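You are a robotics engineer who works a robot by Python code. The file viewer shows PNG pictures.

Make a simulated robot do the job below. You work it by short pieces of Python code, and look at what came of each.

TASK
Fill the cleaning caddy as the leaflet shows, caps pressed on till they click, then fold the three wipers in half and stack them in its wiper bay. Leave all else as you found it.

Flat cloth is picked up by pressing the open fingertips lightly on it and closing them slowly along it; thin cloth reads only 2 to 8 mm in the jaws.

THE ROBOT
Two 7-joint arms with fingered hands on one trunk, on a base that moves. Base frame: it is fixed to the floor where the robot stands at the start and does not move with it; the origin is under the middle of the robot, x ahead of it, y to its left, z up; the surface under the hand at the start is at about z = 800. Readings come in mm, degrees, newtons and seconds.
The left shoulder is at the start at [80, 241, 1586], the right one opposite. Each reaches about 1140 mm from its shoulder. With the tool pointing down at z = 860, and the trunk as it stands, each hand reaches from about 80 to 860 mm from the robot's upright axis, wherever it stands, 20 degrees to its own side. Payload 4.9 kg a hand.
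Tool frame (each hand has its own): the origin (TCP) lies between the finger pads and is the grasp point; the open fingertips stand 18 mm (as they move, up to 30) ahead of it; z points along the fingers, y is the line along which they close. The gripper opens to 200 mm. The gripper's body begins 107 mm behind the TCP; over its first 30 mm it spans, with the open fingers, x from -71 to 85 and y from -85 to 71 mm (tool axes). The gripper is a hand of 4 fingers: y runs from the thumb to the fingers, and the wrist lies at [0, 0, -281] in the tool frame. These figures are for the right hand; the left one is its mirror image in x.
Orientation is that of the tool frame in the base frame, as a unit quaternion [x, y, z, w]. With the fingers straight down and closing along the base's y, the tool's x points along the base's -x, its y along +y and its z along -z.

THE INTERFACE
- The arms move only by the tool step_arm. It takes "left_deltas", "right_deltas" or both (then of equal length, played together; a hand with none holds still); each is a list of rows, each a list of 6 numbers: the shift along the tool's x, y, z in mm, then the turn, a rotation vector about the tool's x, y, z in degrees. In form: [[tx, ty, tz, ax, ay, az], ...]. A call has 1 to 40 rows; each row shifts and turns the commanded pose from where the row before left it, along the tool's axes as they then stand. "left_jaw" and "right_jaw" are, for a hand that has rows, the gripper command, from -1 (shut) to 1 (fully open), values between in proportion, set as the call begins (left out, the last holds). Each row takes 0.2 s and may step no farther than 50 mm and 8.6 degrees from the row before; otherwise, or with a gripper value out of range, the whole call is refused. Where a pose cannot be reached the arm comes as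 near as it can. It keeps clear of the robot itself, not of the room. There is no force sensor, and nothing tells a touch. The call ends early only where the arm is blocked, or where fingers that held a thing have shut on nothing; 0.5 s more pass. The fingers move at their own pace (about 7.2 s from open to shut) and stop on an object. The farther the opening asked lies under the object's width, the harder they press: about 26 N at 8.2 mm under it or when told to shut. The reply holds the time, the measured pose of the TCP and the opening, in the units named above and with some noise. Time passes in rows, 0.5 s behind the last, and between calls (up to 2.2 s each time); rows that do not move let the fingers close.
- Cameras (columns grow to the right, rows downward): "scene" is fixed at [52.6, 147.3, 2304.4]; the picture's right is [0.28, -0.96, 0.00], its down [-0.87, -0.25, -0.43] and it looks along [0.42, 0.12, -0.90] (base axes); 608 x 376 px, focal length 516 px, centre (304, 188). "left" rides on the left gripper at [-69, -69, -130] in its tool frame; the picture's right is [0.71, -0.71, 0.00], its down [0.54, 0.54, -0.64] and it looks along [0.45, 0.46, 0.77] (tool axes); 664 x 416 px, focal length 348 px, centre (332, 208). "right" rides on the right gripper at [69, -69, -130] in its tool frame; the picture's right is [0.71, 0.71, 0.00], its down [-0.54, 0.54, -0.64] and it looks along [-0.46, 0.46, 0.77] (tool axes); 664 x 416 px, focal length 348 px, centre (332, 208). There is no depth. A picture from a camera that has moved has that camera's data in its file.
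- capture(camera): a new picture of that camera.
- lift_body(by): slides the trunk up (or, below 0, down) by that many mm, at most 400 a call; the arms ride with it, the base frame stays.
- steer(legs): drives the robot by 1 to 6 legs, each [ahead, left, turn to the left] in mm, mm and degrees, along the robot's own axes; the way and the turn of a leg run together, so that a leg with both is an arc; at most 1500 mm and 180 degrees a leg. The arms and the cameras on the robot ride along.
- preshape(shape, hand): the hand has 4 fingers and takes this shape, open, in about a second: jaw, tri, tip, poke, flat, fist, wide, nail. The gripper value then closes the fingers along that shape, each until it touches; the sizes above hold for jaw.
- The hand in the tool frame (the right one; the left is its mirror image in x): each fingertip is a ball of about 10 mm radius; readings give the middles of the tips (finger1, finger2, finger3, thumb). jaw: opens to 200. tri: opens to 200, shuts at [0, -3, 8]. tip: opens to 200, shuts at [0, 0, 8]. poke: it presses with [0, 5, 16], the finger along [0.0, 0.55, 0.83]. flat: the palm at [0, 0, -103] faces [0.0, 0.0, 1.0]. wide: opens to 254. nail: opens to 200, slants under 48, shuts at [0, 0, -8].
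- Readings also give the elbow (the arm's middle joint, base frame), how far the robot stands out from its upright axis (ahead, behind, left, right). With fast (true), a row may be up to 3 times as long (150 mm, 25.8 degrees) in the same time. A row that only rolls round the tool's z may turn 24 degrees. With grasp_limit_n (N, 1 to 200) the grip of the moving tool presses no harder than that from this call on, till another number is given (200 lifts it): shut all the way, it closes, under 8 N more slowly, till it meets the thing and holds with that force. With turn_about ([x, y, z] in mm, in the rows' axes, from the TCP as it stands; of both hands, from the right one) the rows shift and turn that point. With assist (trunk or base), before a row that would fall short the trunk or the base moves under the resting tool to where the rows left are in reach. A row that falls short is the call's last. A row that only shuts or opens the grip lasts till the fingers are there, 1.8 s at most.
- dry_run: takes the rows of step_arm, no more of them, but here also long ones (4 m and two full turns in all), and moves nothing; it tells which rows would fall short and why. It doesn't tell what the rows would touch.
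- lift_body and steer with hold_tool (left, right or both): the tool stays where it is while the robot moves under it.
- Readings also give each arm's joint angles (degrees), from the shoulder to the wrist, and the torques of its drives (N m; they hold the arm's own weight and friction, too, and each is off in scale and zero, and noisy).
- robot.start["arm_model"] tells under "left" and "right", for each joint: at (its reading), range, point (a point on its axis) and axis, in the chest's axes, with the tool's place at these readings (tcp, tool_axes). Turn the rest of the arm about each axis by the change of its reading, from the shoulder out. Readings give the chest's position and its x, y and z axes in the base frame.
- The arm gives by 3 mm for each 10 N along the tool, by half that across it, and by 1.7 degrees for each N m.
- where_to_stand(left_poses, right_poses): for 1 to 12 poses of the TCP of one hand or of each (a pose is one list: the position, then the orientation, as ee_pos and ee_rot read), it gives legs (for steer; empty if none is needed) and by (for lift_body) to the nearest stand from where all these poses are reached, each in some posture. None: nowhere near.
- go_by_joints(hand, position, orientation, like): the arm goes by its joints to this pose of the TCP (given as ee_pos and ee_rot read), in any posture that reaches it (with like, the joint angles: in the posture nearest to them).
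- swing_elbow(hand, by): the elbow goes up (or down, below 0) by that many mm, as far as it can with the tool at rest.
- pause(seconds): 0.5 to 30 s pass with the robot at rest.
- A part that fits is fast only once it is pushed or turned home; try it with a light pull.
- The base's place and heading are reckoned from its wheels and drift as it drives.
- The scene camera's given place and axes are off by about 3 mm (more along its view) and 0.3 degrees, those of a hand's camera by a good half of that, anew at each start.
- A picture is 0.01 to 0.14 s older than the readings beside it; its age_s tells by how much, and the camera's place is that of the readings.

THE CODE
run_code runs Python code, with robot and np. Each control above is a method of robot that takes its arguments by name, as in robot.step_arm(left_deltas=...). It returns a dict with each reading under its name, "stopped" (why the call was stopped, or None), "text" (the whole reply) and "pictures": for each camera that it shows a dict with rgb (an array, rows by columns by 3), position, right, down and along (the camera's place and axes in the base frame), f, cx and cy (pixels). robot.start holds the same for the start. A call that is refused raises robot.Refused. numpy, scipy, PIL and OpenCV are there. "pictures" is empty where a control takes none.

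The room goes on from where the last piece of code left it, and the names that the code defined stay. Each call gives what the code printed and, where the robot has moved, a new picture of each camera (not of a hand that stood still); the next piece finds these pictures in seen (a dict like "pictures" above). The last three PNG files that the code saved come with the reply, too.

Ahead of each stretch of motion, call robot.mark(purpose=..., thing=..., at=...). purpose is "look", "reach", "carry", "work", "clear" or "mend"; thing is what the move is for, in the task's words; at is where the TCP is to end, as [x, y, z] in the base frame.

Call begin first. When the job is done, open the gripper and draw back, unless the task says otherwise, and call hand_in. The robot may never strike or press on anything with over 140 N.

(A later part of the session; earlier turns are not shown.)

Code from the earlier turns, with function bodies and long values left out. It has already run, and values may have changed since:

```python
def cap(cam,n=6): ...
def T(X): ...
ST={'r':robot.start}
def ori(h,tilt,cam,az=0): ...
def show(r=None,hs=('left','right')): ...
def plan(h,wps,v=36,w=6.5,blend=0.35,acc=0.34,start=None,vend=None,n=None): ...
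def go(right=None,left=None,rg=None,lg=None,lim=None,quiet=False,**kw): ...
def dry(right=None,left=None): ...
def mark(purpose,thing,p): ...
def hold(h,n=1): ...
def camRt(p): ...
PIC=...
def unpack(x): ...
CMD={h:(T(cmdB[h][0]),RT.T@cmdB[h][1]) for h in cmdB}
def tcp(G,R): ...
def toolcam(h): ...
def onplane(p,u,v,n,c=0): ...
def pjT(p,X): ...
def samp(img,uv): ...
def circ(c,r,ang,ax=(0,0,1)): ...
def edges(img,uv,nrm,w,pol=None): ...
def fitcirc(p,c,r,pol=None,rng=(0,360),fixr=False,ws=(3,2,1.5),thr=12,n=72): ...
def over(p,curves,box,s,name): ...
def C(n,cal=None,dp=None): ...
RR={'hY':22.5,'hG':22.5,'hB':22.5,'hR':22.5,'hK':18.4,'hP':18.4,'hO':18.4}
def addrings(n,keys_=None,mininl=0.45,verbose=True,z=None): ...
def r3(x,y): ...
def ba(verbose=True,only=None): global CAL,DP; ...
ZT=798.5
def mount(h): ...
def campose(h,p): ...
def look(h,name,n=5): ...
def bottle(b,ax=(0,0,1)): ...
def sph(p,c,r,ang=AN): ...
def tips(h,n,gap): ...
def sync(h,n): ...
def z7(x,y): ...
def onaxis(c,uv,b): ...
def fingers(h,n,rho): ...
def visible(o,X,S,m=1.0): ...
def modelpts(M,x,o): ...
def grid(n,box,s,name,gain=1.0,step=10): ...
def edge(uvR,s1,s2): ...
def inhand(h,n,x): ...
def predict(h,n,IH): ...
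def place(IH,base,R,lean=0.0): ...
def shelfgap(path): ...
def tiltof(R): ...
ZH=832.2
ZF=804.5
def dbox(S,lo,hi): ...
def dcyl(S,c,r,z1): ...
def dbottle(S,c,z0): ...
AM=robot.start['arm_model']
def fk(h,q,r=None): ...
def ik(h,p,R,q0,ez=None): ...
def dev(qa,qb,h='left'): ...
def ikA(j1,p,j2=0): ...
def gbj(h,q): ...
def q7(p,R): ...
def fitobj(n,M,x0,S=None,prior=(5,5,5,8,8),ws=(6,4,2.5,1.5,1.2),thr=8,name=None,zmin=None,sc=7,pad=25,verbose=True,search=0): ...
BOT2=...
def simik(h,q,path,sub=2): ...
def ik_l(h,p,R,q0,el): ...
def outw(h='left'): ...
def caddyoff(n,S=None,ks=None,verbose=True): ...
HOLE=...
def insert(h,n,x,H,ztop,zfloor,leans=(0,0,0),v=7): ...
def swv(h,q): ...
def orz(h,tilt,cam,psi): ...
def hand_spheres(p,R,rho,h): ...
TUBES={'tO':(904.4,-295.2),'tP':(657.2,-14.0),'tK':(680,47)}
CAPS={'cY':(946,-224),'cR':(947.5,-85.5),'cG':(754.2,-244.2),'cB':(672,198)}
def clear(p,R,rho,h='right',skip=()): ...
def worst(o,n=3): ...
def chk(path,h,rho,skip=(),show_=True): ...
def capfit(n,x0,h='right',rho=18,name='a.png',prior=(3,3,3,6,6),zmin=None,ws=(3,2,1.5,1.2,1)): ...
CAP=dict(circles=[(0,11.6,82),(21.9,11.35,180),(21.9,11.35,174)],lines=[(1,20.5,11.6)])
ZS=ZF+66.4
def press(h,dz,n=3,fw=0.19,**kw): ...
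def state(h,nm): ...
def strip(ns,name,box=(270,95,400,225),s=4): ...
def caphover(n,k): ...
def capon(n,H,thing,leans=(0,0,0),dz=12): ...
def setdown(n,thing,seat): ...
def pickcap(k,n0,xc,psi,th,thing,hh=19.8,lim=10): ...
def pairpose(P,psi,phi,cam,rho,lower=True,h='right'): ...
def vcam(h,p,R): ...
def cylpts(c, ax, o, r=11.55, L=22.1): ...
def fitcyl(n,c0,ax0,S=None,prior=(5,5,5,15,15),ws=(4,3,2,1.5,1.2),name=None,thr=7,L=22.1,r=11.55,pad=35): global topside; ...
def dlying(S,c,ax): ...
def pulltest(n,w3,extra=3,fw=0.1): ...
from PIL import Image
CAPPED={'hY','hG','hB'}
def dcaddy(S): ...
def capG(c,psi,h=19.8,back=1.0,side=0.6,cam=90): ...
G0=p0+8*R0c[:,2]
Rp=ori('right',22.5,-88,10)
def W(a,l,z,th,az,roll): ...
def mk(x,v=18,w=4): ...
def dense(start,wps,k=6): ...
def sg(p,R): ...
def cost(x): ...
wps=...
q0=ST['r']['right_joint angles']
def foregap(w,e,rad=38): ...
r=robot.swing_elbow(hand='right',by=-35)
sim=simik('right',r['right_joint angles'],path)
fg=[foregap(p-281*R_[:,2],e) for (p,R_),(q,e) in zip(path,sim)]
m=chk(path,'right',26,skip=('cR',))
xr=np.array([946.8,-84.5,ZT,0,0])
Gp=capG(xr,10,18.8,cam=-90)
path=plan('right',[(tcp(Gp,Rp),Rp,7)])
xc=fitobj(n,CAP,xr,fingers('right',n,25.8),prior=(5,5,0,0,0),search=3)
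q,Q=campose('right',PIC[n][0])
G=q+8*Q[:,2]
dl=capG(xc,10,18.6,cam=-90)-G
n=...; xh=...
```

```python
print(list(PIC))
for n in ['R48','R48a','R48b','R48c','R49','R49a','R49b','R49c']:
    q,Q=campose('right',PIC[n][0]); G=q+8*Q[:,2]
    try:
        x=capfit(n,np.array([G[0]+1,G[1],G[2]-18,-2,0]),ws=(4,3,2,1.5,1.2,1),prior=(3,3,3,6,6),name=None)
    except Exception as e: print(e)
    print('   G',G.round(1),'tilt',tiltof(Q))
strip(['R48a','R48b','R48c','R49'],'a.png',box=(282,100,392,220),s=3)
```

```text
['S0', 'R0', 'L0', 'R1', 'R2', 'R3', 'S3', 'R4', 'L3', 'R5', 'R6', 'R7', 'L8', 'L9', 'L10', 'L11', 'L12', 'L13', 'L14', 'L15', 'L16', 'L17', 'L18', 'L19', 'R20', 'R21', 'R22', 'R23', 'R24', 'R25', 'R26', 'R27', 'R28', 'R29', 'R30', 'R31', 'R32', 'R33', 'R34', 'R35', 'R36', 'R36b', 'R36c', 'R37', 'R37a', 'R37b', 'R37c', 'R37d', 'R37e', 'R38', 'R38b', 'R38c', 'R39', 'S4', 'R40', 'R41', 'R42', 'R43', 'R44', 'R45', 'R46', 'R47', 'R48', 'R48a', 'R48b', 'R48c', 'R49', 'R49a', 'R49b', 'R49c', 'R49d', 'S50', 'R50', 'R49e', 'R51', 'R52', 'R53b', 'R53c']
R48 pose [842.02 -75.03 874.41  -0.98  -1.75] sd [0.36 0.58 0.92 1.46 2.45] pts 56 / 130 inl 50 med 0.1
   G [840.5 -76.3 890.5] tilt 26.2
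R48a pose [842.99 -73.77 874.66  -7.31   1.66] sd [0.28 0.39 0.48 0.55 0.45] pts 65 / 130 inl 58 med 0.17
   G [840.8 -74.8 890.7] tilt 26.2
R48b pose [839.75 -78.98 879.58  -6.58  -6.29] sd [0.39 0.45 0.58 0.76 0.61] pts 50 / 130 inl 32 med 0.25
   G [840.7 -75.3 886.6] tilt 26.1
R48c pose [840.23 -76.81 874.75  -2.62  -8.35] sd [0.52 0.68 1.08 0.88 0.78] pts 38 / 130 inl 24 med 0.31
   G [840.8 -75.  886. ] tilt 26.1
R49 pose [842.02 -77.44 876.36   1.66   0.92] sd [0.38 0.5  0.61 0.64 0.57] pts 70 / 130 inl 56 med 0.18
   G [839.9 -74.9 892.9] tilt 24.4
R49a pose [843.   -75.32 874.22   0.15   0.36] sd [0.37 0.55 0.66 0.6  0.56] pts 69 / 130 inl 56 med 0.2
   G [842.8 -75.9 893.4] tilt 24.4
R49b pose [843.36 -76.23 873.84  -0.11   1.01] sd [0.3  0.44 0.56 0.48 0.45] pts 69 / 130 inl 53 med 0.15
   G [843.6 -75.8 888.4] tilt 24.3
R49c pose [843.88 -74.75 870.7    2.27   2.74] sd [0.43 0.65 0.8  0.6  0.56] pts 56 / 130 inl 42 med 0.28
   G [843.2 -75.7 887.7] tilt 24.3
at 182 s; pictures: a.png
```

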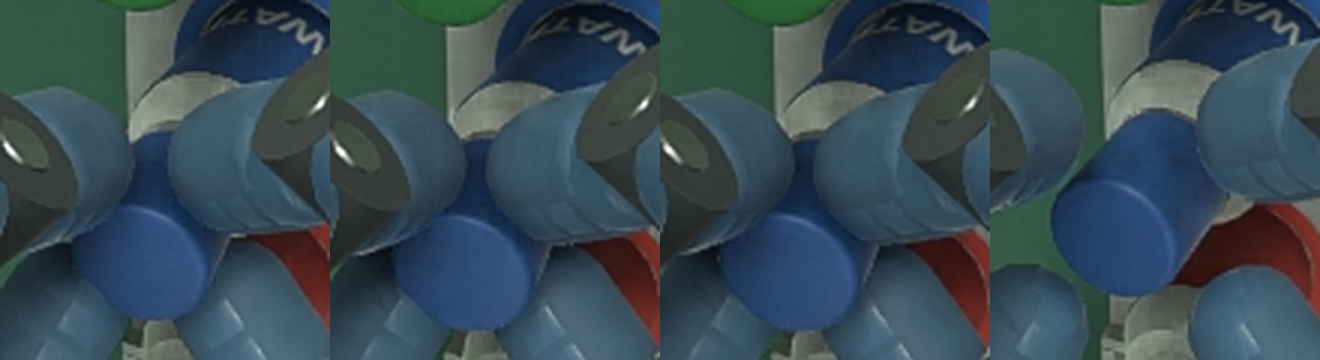

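```python
sync('right','R53c'); IH=inhand('right','R53c',xh); CAPS.pop('cR',None); print(IH)
HR=HOLE['hR'][:2]
def capS(p,R_,I):
    b=p+R_@I[0]; ax=R_@I[1]; u=np.cross(ax,[0,1,0]); u/=np.linalg.norm(u); v=np.cross(ax,u)
    return np.array([[*(b+11.6*(np.cos(t)*u+np.sin(t)*v)+hh*ax),0.] for t in np.linspace(0,2*np.pi,16,endpoint=False) for hh in (0,11)])
def capclear(p,R_,I):
    S=capS(p,R_,I); return round(min(min(dbottle(S,HOLE[k],ZF),dcyl(S,HOLE[k],11.6,ZF+89) if k in CAPPED else 99) for k in ('hY','hG','hB','hR')),1)
Rh=ori('right',28,-98,0); wh=place(IH,(*HR,ZS+23),Rh,13)
wps=[(tcp(Gp+[0,0,14],Rp),Rp,7),W(947.5,-85,848,29,12,2)+(12,),W(950,-82,874,38,10,2),W(936,-68,902,42.5,5,-2),W(903,-46,921,41,0,-6),W(866,-31,921,35,0,-8),(*wh,12)]
path=plan('right',wps,v=20,w=4.2)
sim=simik('right',ST['r']['right_joint angles'],path)
for (p,R_),(q,e) in zip(path,sim): print((p+8*R_[:,2]).round(0),tiltof(R_),worst(clear(p,R_,20,'right'),3),'cap',capclear(p,R_,IH),'elbow',e.round(0),'fore',foregap(p-281*R_[:,2],e))
```

```text
(array([ 3.94844648,  3.5499548 , 25.67331926]), array([-0.22000267, -0.15678491, -0.96281738]))
[946. -85. 819.] 22.4 [('table', 4.6), ('hG', 4.8), ('caddy', 7.3)] cap 76.4 elbow [ 495. -335. 1158.] fore 22.1
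[946. -85. 824.] 22.5 [('hG', 6.2), ('table', 9.0), ('caddy', 10.4)] cap 76.4 elbow [ 496. -337. 1160.] fore 18.3
[946. -85. 831.] 23.1 [('hG', 7.7), ('hB', 13.7), ('hR', 14.0)] cap 76.6 elbow [ 495. -342. 1162.] fore 13.3
[947. -85. 841.] 26.2 [('hG', 7.5), ('hB', 13.3), ('hR', 15.0)] cap 77.8 elbow [ 490. -359. 1160.] fore 13.2
[948. -84. 852.] 30.5 [('hG', 7.4), ('hB', 13.5), ('wall', 16.5)] cap 79.5 elbow [ 483. -377. 1157.] fore 15.2
[949. -83. 865.] 34.7 [('hG', 7.7), ('hB', 16.0), ('shelf', 16.0)] cap 81.4 elbow [ 478. -391. 1154.] fore 17.5
[947. -79. 878.] 38.5 [('hG', 7.3), ('shelf', 15.0), ('hR', 20.5)] cap 80.1 elbow [ 473. -400. 1152.] fore 18.1
[940. -72. 894.] 41.2 [('hG', 6.4), ('shelf', 16.0), ('hR', 20.0)] cap 75.5 elbow [ 472. -403. 1151.] fore 19.4
[927. -62. 907.] 42.1 [('hG', 10.8), ('hB', 16.1), ('shelf', 21.0)] cap 67.3 elbow [ 473. -401. 1152.] fore 23.6
[912. -52. 916.] 41.4 [('hB', 10.3), ('hG', 22.5), ('shelf', 24.0)] cap 55.6 elbow [ 476. -395. 1154.] fore 29.3
[895. -43. 921.] 39.7 [('hB', 8.6), ('shelf', 24.0), ('hR', 27.4)] cap 45.4 elbow [ 478. -391. 1157.] fore 35.9
[876. -35. 921.] 36.7 [('hB', 10.3), ('hR', 23.7), ('shelf', 26.0)] cap 29.9 elbow [ 480. -388. 1157.] fore 41.4
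[861. -31. 919.] 33.7 [('hB', 14.0), ('hR', 15.9), ('shelf', 27.0)] cap 14.3 elbow [ 480. -387. 1158.] fore 44.8
[849. -30. 915.] 31.1 [('hR', 13.1), ('hB', 16.5), ('shelf', 28.0)] cap 7.0 elbow [ 480. -387. 1157.] fore 45.2
[842. -29. 913.] 29.4 [('hR', 14.0), ('hB', 18.9), ('shelf', 28.0)] cap 6.7 elbow [ 480. -387. 1157.] fore 45.2
[838. -29. 912.] 28.7 [('hR', 15.2), ('hB', 20.2), ('shelf', 29.0)] cap 9.1 elbow [ 480. -387. 1157.] fore 45.2
at 182 s; pictures: none, as the robot has not moved
```

```python
wh=place(IH,(*HR,ZS+22),Rh,11); wps[-1]=(*wh,12)
path=plan('right',wps,v=20,w=4.2); chk(path,'right',20); print(min(capclear(p,R_,IH) for p,R_ in path))
mark('carry','red cap',wh[0]); go(right=path)
x,xb=caphover('R54','hR'); caddyoff('R54',fingers('right','R54',19))
```

```text
16 rows; least clearances [('table', 4.6, 0), ('hG', 4.8, 0), ('caddy', 7.3, 0), ('hB', 8.6, 10), ('hR', 11.4, 0), ('wall', 13.5, 0)]
6.4
clock 185.8 stopped None chest z 1305.3
right: p [834.7 -29.8 919.8] zax [ 0.452  0.006 -0.892] gap 19.5 wrist [ 708.  -31. 1170.] elbow [ 479. -382. 1156.] q [24.6, 69.9, -85.0, 89.2, 45.8, -81.7, -63.4] | err [-0.8 -1.1  1.6] rot [-0.  -0.2 -0.1]
R54 cam-derived err [-0.8  0.5  0.7] [ 0.   -0.23  0.02]
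R54 pose [841.63 -27.92 894.09 -10.51   0.47] sd [0.46 0.44 0.54 0.91 0.54] pts 68 / 130 inl 56 med 0.26
pred [841.63 -27.48 893.61 -11.23  -0.01]
R54 pose [844.46 -27.66 804.5    0.     0.  ] sd [0.36 0.16] pts 25 / 206 inl 11 med 0.57
R54 caddy shift [-0.25 -0.47  1.21] sd [0.05 0.1  0.24] {'hY': 0, 'hG': 0, 'hB': 21, 'hR': 44, 'hK': 0, 'hP': 0, 'hO': 59} med 0.24
at 186 s; pictures: scene, right, a.png
```

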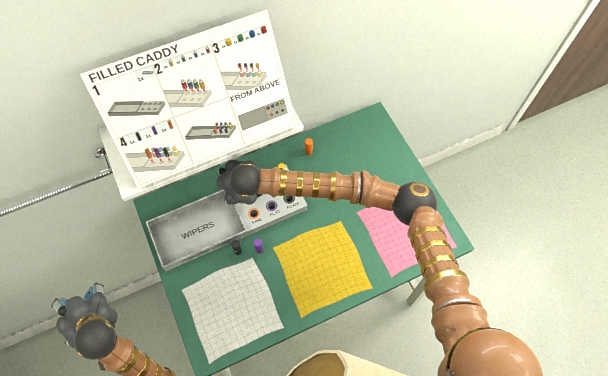

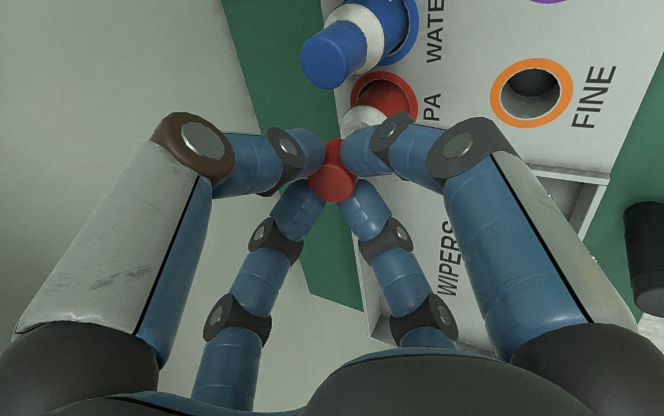

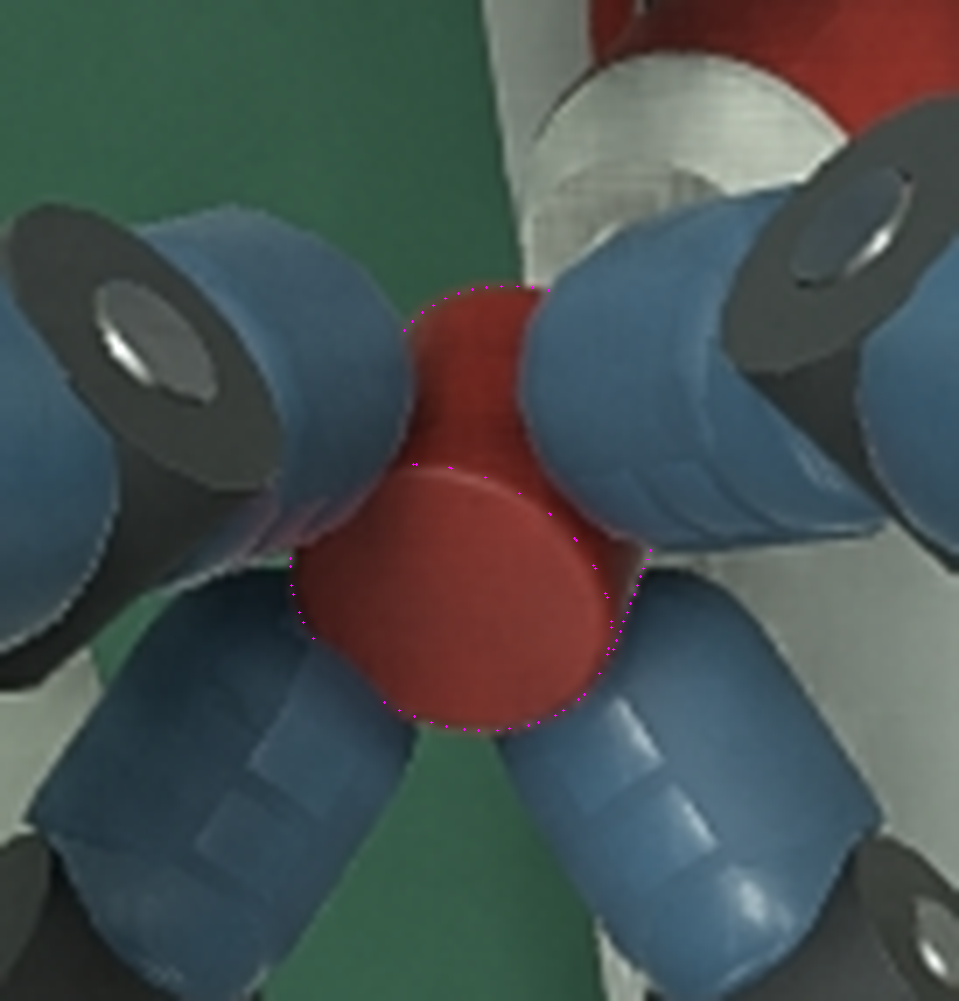

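```python
print(BOT2)
c=C('R54'); o=T(c['position'])
X1,_=modelpts(BOT2,np.array([*HOLE['hR'][:2],ZF,0,0]),o)
X2=circ(HOLE['hR'],RR['hR'],np.radians(np.arange(0,360,6)))
over(c,[X1,X2],(325,60,435,170),9,'a.png')
xb=fitobj('R54',BOT2,(*HOLE['hR'][:2],ZF,0,0),fingers('right','R54',19),prior=(1.5,1.5,1,0,0),zmin=ZH+1,ws=(2,1.5,1.2),name='b.png')
```

```text
{'circles': [(0, 16.3, 80), (4.6, 16.4, 75), (56.7, 16.4, 85), (66.4, 12, 100), (66.4, 6.84, 85), (82.9, 2.1, 180)], 'lines': [(4, 56, 16.35)]}
R54 pose [842.41 -27.78 804.53   0.     0.  ] sd [0.6  0.52 0.88] pts 18 / 206 inl 11 med 0.29
at 186 s; pictures: a.png, b.png
```

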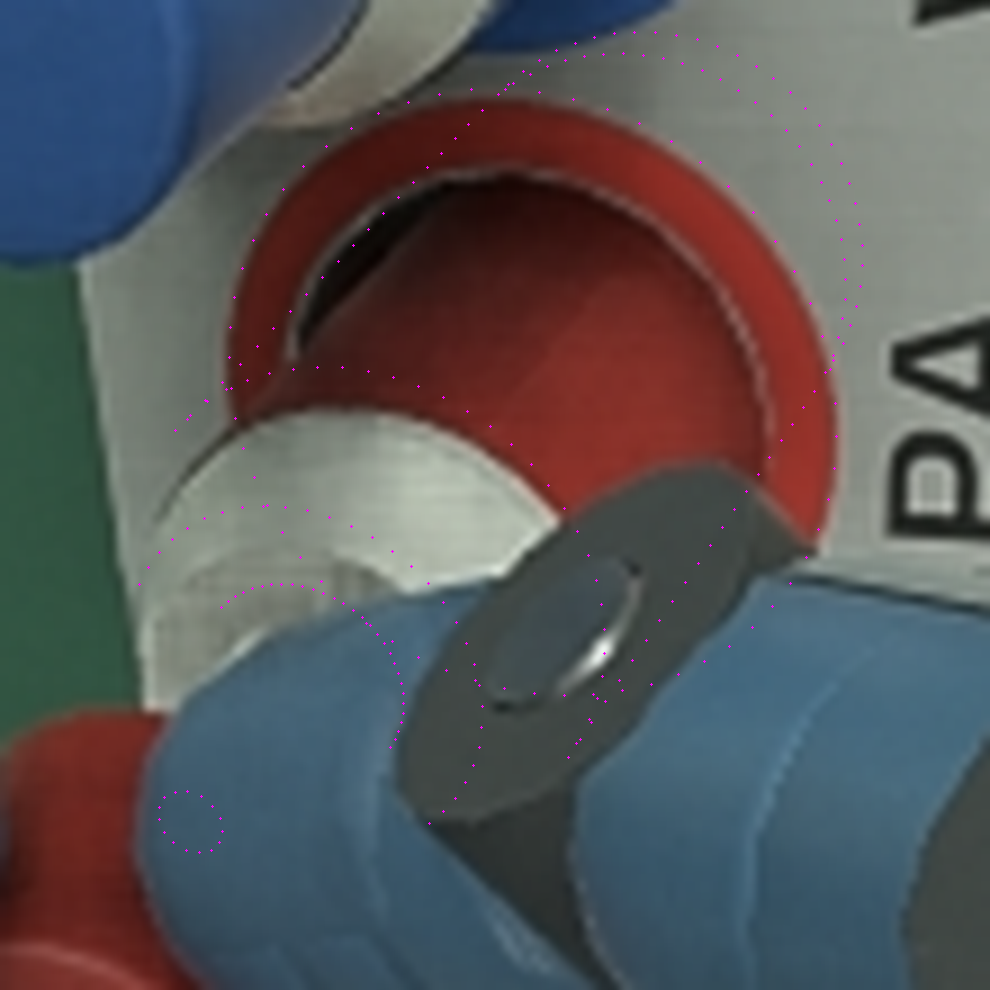

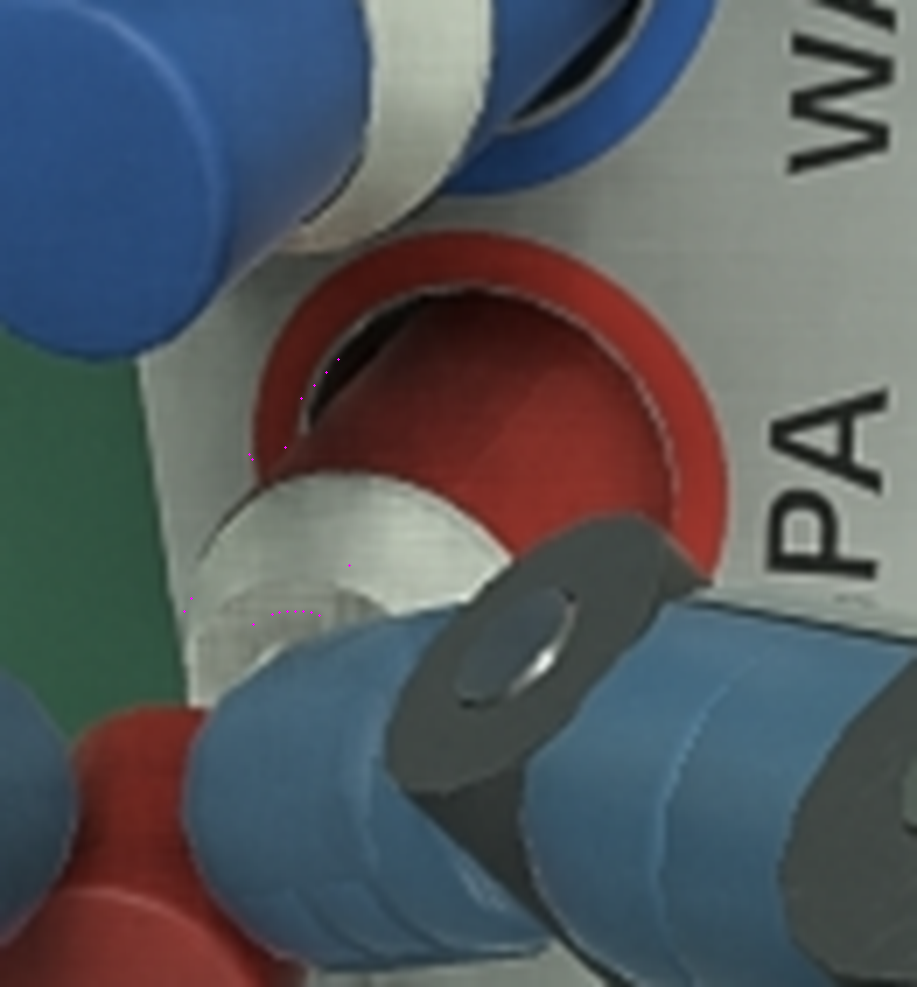

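```python
print(RR)
S=fingers('right','R54',19); S2=S.copy(); S2[:,3]-=1.5
MB={'circles':[(56.7,16.4,85),(66.4,6.84,85)],'lines':[(29,56,16.35)]}
for x0_ in ((841,-26,ZF,0,0),(840,-25,ZF,0,0)):
    xb=fitobj('R54',BOT2,x0_,S2,prior=(3,3,0,0,0),zmin=ZH+1,ws=(5,3,2,1.5,1.2),name='a.png',thr=5)
xbl=fitobj('R54',BOT2,(*HOLE['hB'][:2],ZF,0,0),S2,prior=(3,3,0,0,0),zmin=ZH+1,ws=(5,3,2,1.5,1.2),name='b.png',thr=5)
im=np.clip(C('R54')['rgb'][0:160,280:450].astype(float)*1.5,0,255).astype(np.uint8); Image.fromarray(im).resize((170*6,160*6),Image.LANCZOS).save('c.png')
```

```text
{'hY': 22.5, 'hG': 22.5, 'hB': 22.5, 'hR': 22.5, 'hK': 18.4, 'hP': 18.4, 'hO': 18.4}
R54 pose [841.17 -25.27 804.5    0.     0.  ] sd [0.17 0.08] pts 47 / 206 inl 30 med 0.24
R54 pose [841.17 -25.26 804.5    0.     0.  ] sd [0.16 0.08] pts 47 / 206 inl 30 med 0.24
R54 pose [844.81 -75.58 804.5    0.     0.  ] sd [0.08 0.07] pts 70 / 206 inl 49 med 0.3
at 186 s; pictures: a.png, b.png, c.png
```

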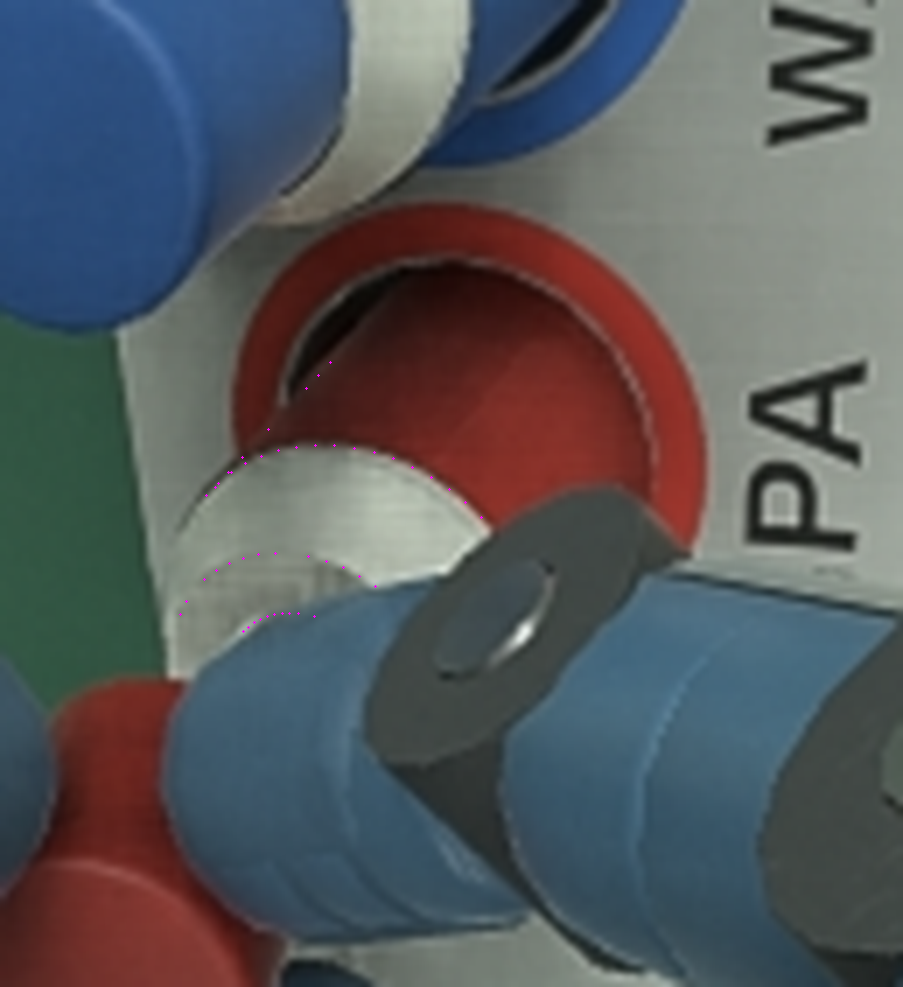

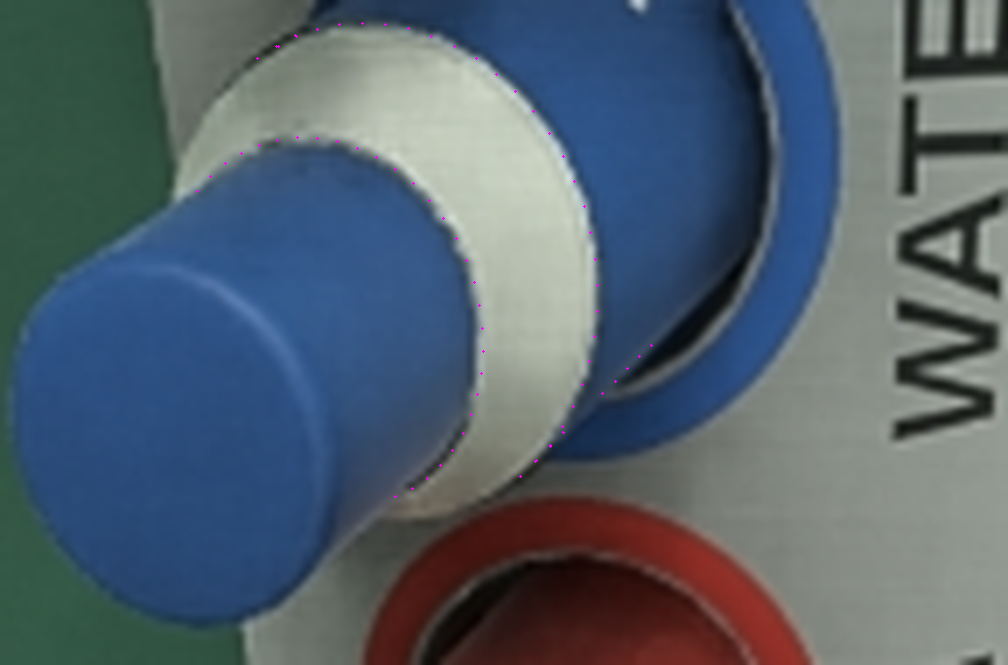

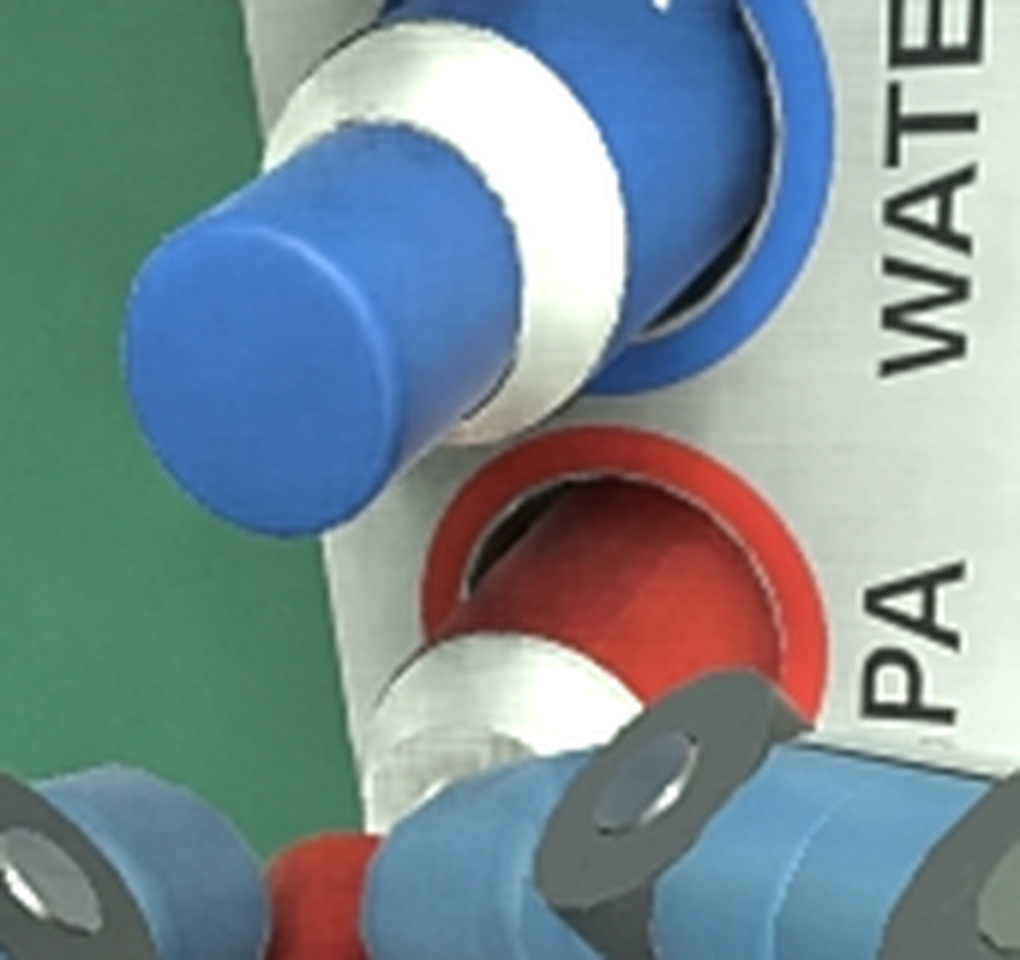

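```python
sync('right','R54'); R_=CMD['right'][1]; H=(841.6,-25.7)
w0=place(IH,(*H,ZS+19),R_,10.2); w1=place(IH,(*H,ZS+13),R_,9.2); w2=place(IH,(*H,ZS+7),R_,8.2); w3=place(IH,(*H,ZS+3.5),R_,7.6)
path=plan('right',[(*w0,4),(*w1,4),(*w2,3),(*w3,3)]); m=chk(path,'right',19); print('tilt',tiltof(w3[1]),shelfgap(path))
mark('carry','red cap',w3[0]); go(right=path,quiet=True); state('right','R55')
x=capfit('R55',predict('right','R55',IH),ws=(2.2,1.6,1.2,1),prior=(1.5,1.5,1,3,3)); print(predict('right','R55',IH).round(2))
```

```text
8 rows; least clearances [('hR', 3.9, 7), ('hB', 10.7, 7), ('shelf', 13.0, 6), ('caddy', 42.1, 7), ('hG', 48.1, 7), ('table', 78.1, 7)]
tilt 23.3 [20. 18. 16. 15. 14. 14. 13. 13.]
R55 tcp [835.7 -26.9 899.7] give [-0.6 -0.5 -0.4] rot [ 0.3  0.3 -0.1] gap 19.5 tq [0.09, 32.2, 15.58, 4.09] stop None
R55 pose [841.27 -26.46 874.36  -7.2    0.09] sd [0.41 0.4  0.47 0.84 0.48] pts 62 / 130 inl 54 med 0.19
[840.81 -26.13 873.99  -7.26  -0.25]
at 188 s; pictures: scene, right, a.png
```

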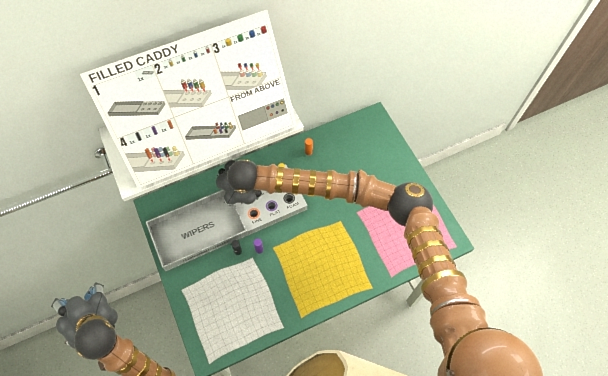

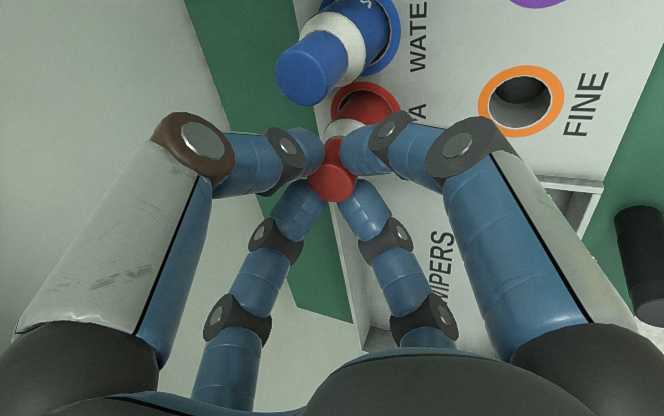

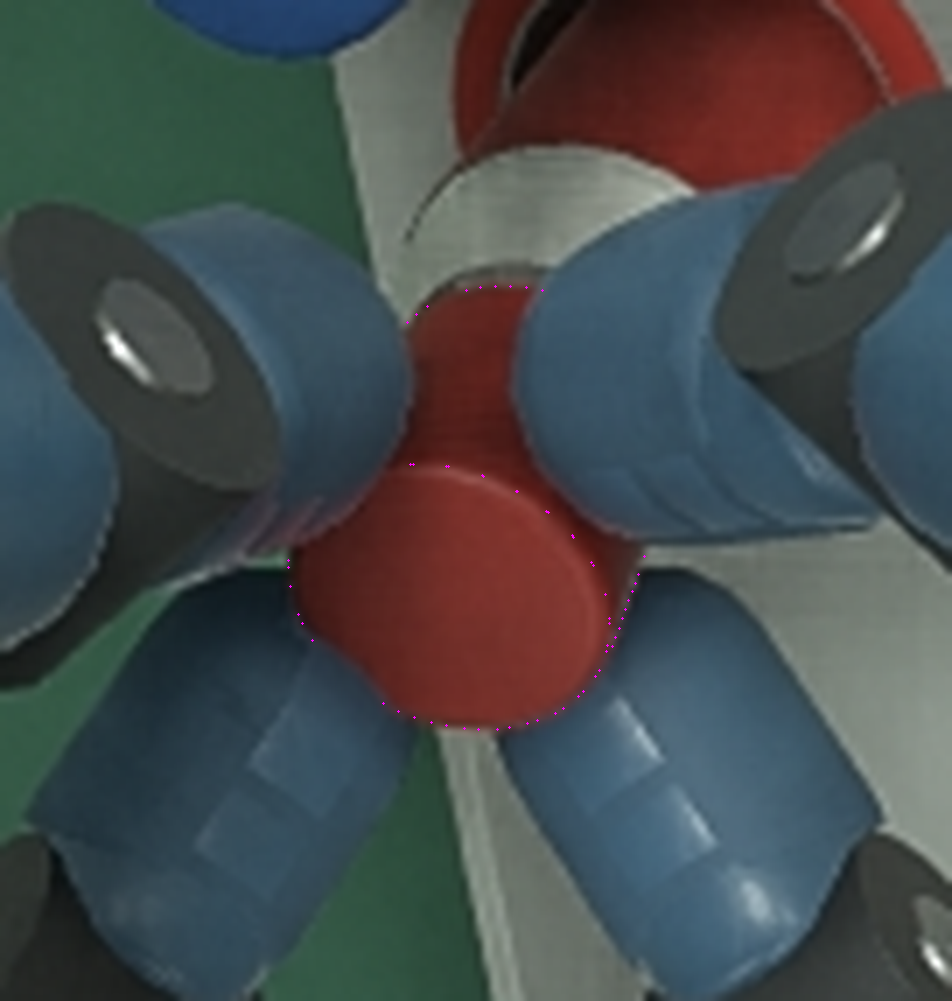

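```python
mark('work','red cap',CMD['right'][0]); go(right=hold('right',1),rg=28,quiet=True); state('right','R56')
x=capfit('R56',np.array([841,-26,874,0,0.]),rho=24,ws=(4,3,2,1.5,1.2,1),prior=(2,2,2,5,5))
```

```text
R56 tcp [835.7 -26.8 899.6] give [-0.6 -0.5 -0.5] rot [ 0.3  0.3 -0.1] gap 26.9 tq [0.47, 32.59, 15.75, 4.24] stop None
R56 pose [843.2  -22.8  870.47  -1.19  -1.09] sd [0.43 0.59 0.57 0.51 0.49] pts 97 / 130 inl 84 med 0.23
at 189 s; pictures: scene, right, a.png
```

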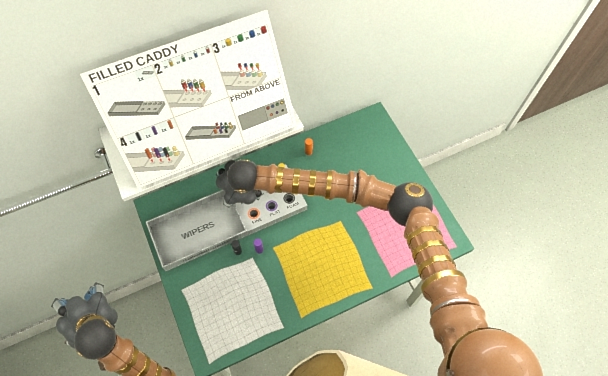

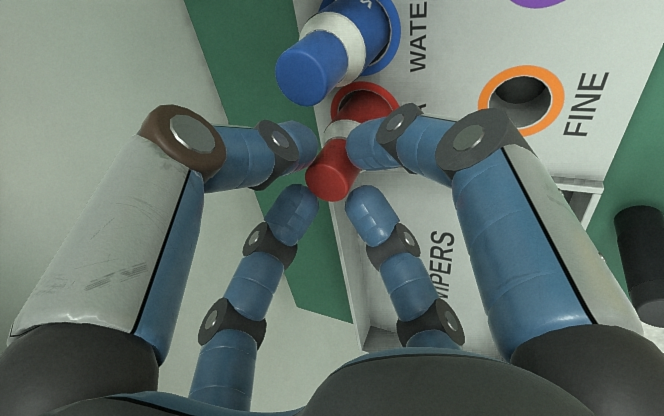

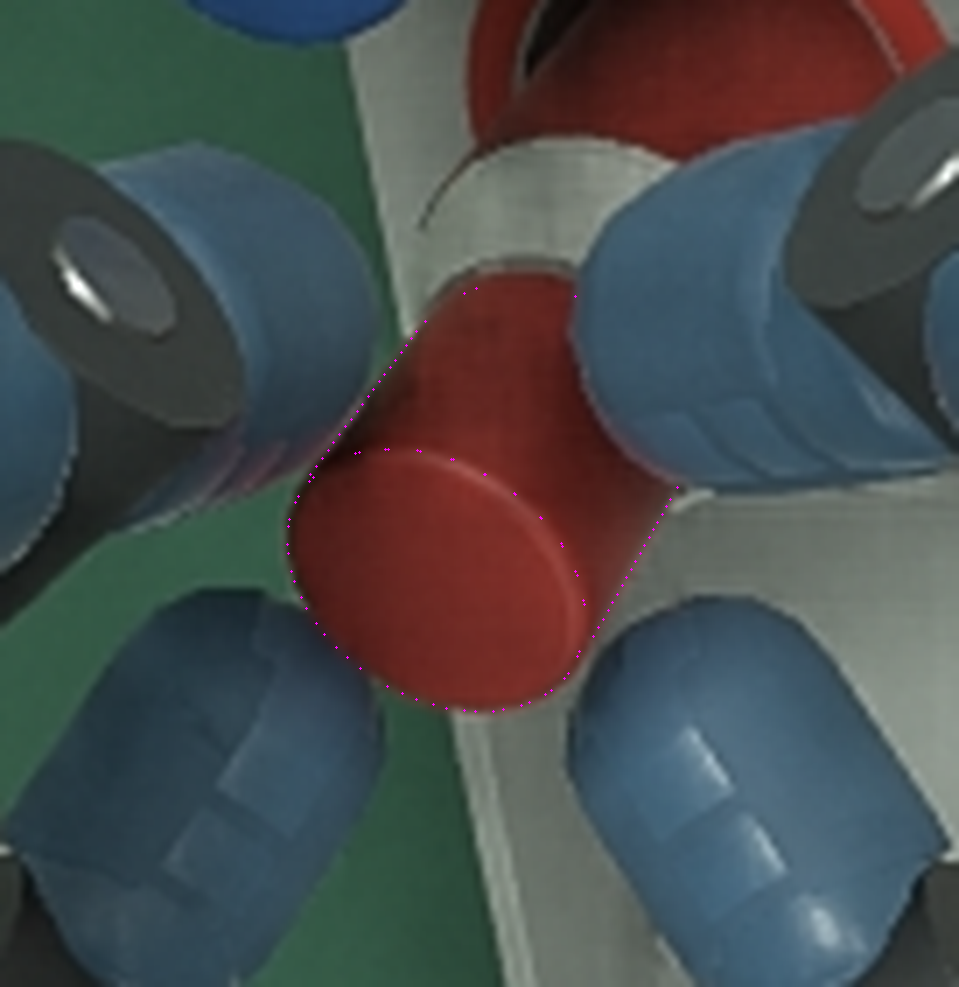

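```python
x=capfit('R56',np.array([841.4,-25.6,874.2,0,0.]),rho=24,ws=(2,1.5,1.2,1),prior=(2,2,0,1.5,1.5),name='b.png')
sync('right','R56'); R_=ori('right',24,-90,0); G=np.array([x[0]-0.4,x[1]-0.6,893.4]); print(G)
path=plan('right',[(tcp(G,R_),R_,3)],n=3); chk(path,'right',24,skip=('hR',))
go(right=path,quiet=True); go(right=hold('right',2),rg=0,lim=10,quiet=True); state('right','R57a')
x2=capfit('R57a',x,ws=(2,1.5,1.2,1),prior=(1.5,1.5,1,3,3))
w3=(CMD['right'][0].copy(),R_)
```

```text
R56 pose [840.18 -26.38 874.2    0.65   0.18] sd [0.15 0.12 0.51 0.39] pts 85 / 130 inl 63 med 0.23
[839.77558907 -26.98282315 893.4       ]
3 rows; least clearances [('hB', 9.7, 0), ('shelf', 13.0, 0), ('caddy', 40.0, 0), ('hG', 46.8, 0), ('table', 76.6, 0), ('hY', 89.9, 0)]
R57a tcp [836.9 -26.8 901. ] give [0.4 0.2 0.3] rot [-0.4 -0.2 -0. ] gap 20.3 tq [0.75, 32.42, 15.8, 3.46] stop None
R57a pose [840.48 -26.47 873.52  -1.5   -0.47] sd [0.4  0.51 0.64 0.66 0.51] pts 67 / 130 inl 52 med 0.19
at 192 s; pictures: scene, right, b.png, a.png
```

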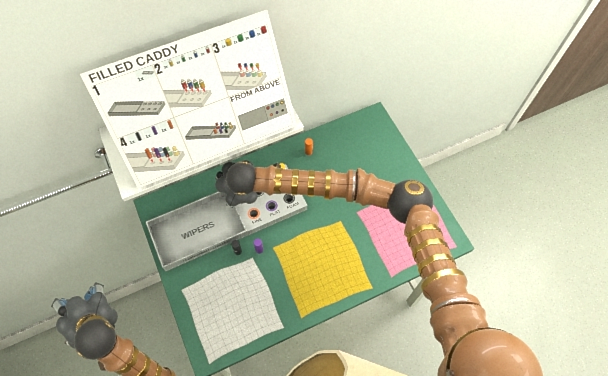

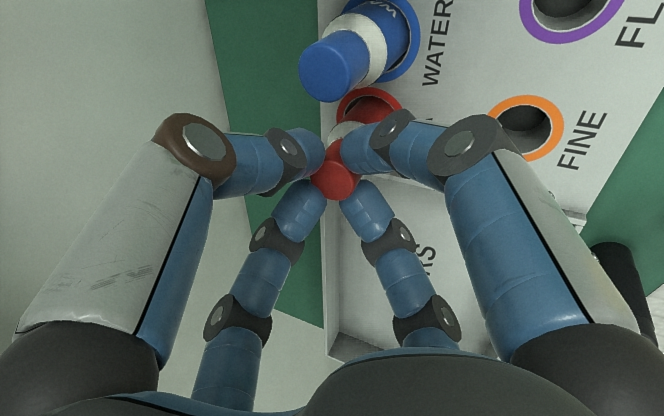

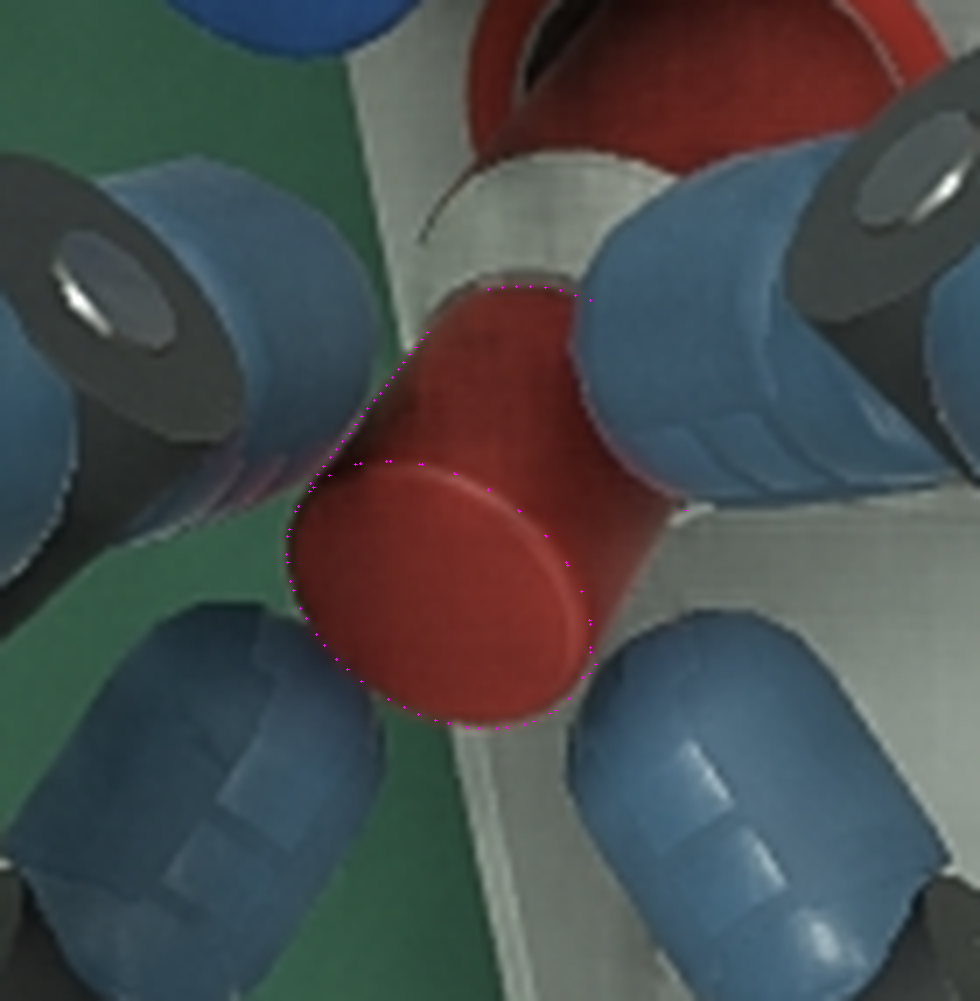

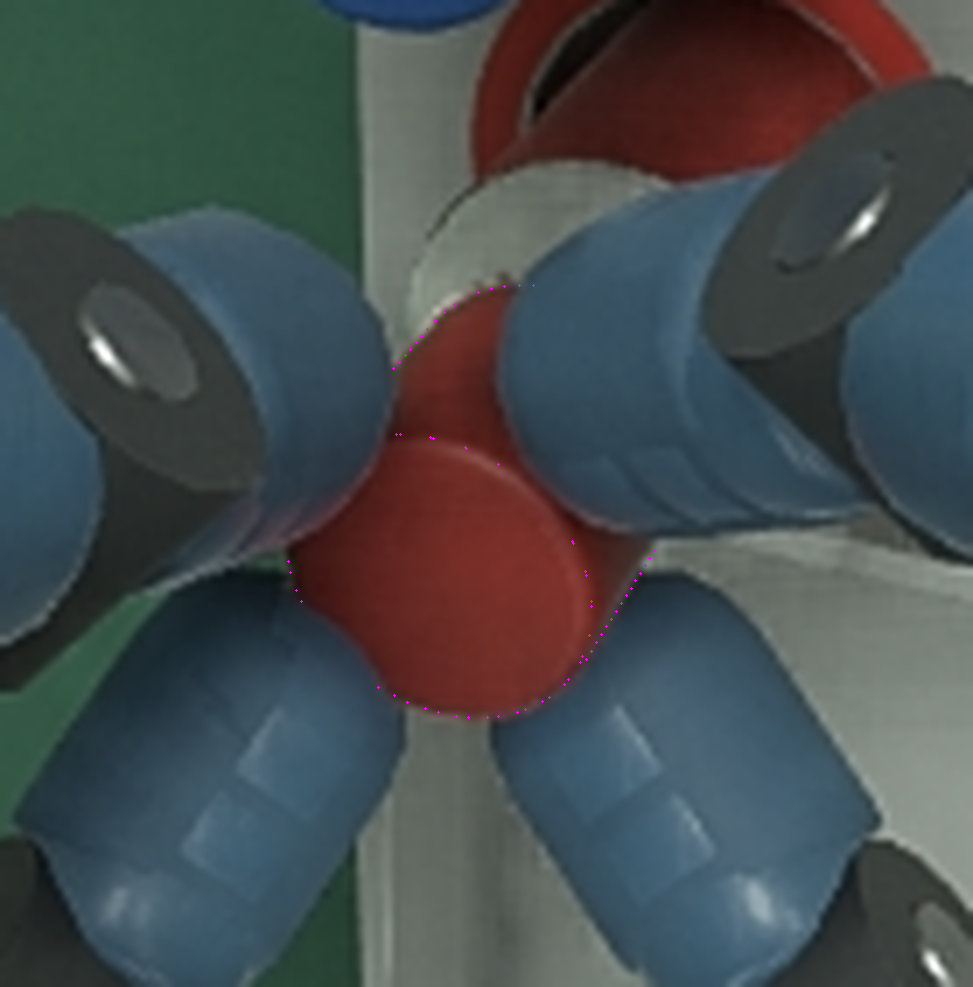

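```python
mark('work','red cap',CMD['right'][0]-[0,0,6])
press('right',5,n=3,fw=0.09); press('right',9,n=5,fw=0.09,rg=0,lim=200); state('right','R57b')
seat=pulltest('R57',w3,extra=3,fw=0.09)
for n in ('R57b','R57c','R57d'):
    q,Q=campose('right',PIC[n][0]); G=q+8*Q[:,2]; capfit(n,np.array([G[0]+.5,G[1]+.5,G[2]-17,0,0]),ws=(3,2,1.5,1.2,1),prior=(2,2,3,4,4),name=None)
```

```text
R57b tcp [837.6 -26.4 895.9] give [-0.2  0.6  9.2] rot [-0.4 -0.1  0. ] gap 21.7 tq [1.13, 22.38, 7.84, -0.22] stop None
R57c tcp [837.7 -26.2 895.1] give [-0.4  0.8 11.4] rot [-0.3 -0.1 -0. ] gap 22.1 tq [2.07, 20.01, 5.41, -2.14] stop None
R57d tcp [836.9 -27.1 902.1] give [ 0.  -0.1 -0.5] rot [-0.4  0.  -0. ] gap 21.6 tq [0.7, 33.44, 16.57, 3.14] stop None
R57b pose [841.14 -26.96 872.79  -0.31   0.6 ] sd [0.38 0.56 0.7  0.61 0.5 ] pts 65 / 130 inl 55 med 0.24
R57c pose [842.   -26.08 871.54  -0.67   0.51] sd [0.32 0.46 0.54 0.62 0.43] pts 68 / 130 inl 55 med 0.18
R57d pose [841.01 -28.02 877.79  -2.7    1.85] sd [0.36 0.49 0.61 0.62 0.44] pts 64 / 130 inl 51 med 0.2
at 196 s; pictures: scene, a.png
```

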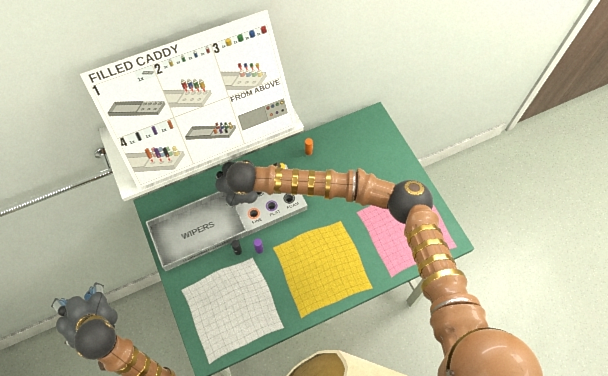

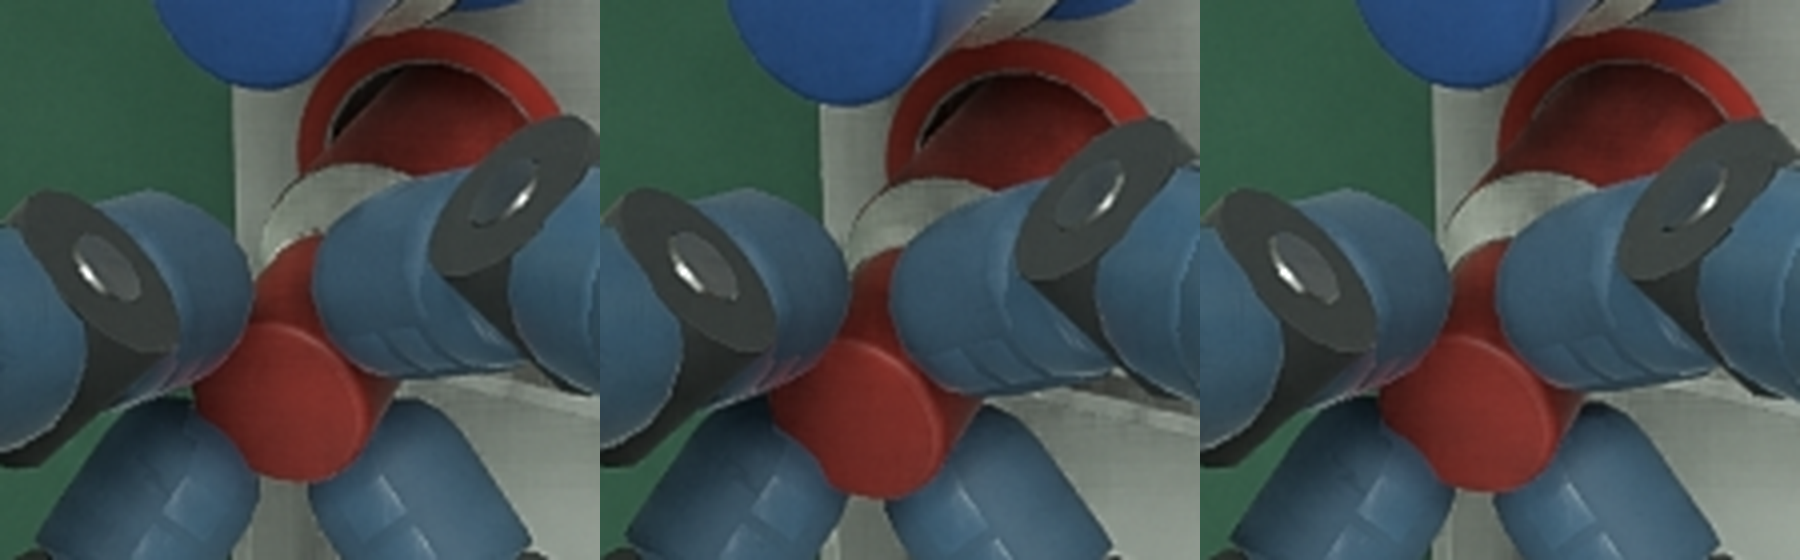

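```python
setdown('R57','red cap',seat); CAPPED={'hY','hG','hB','hR'}
c=C('R57e'); Image.fromarray(np.clip(c['rgb'],0,255).astype(np.uint8)).resize((1328,832),Image.LANCZOS).save('b.png')
caddyoff('R57e',fingers('right','R57e',27))
TUBE={'circles':[(0,11.6,82),(70,11.4,180),(70,11.4,174)],'lines':[(1,68,11.6)]}
PIC['S58']=(cap('scene'),'scene',True)
for k,v in TUBES.items():
    fitobj('S58',TUBE,(*v,ZT,0,0),None,prior=(5,5,0,0,0),ws=(2,1.5,1.2,1),name='a.png' if k=='tK' else None,sc=12)
```

```text
R57e tcp [837.4 -27.1 896. ] give [ 0.5 -0.1 -0.1] rot [-0.4 -0.2 -0. ] gap 33.3 tq [0.64, 32.31, 15.76, 3.61] stop None
R57e caddy shift [ 0.19  0.07 -0.28] sd [0.05 0.08 0.22] {'hY': 0, 'hG': 0, 'hB': 38, 'hR': 19, 'hK': 0, 'hP': 42, 'hO': 0} med 0.29
S58 pose [ 904.45 -295.25  798.5     0.      0.  ] sd [0.48 0.35] pts 128 / 130 inl 107 med 0.26
S58 pose [657.08 -13.67 798.5    0.     0.  ] sd [0.28 0.24] pts 127 / 130 inl 117 med 0.16
S58 pose [680.46  47.63 798.5    0.     0.  ] sd [0.29 0.26] pts 127 / 130 inl 101 med 0.15
at 199 s; pictures: scene, right, b.png, a.png
```

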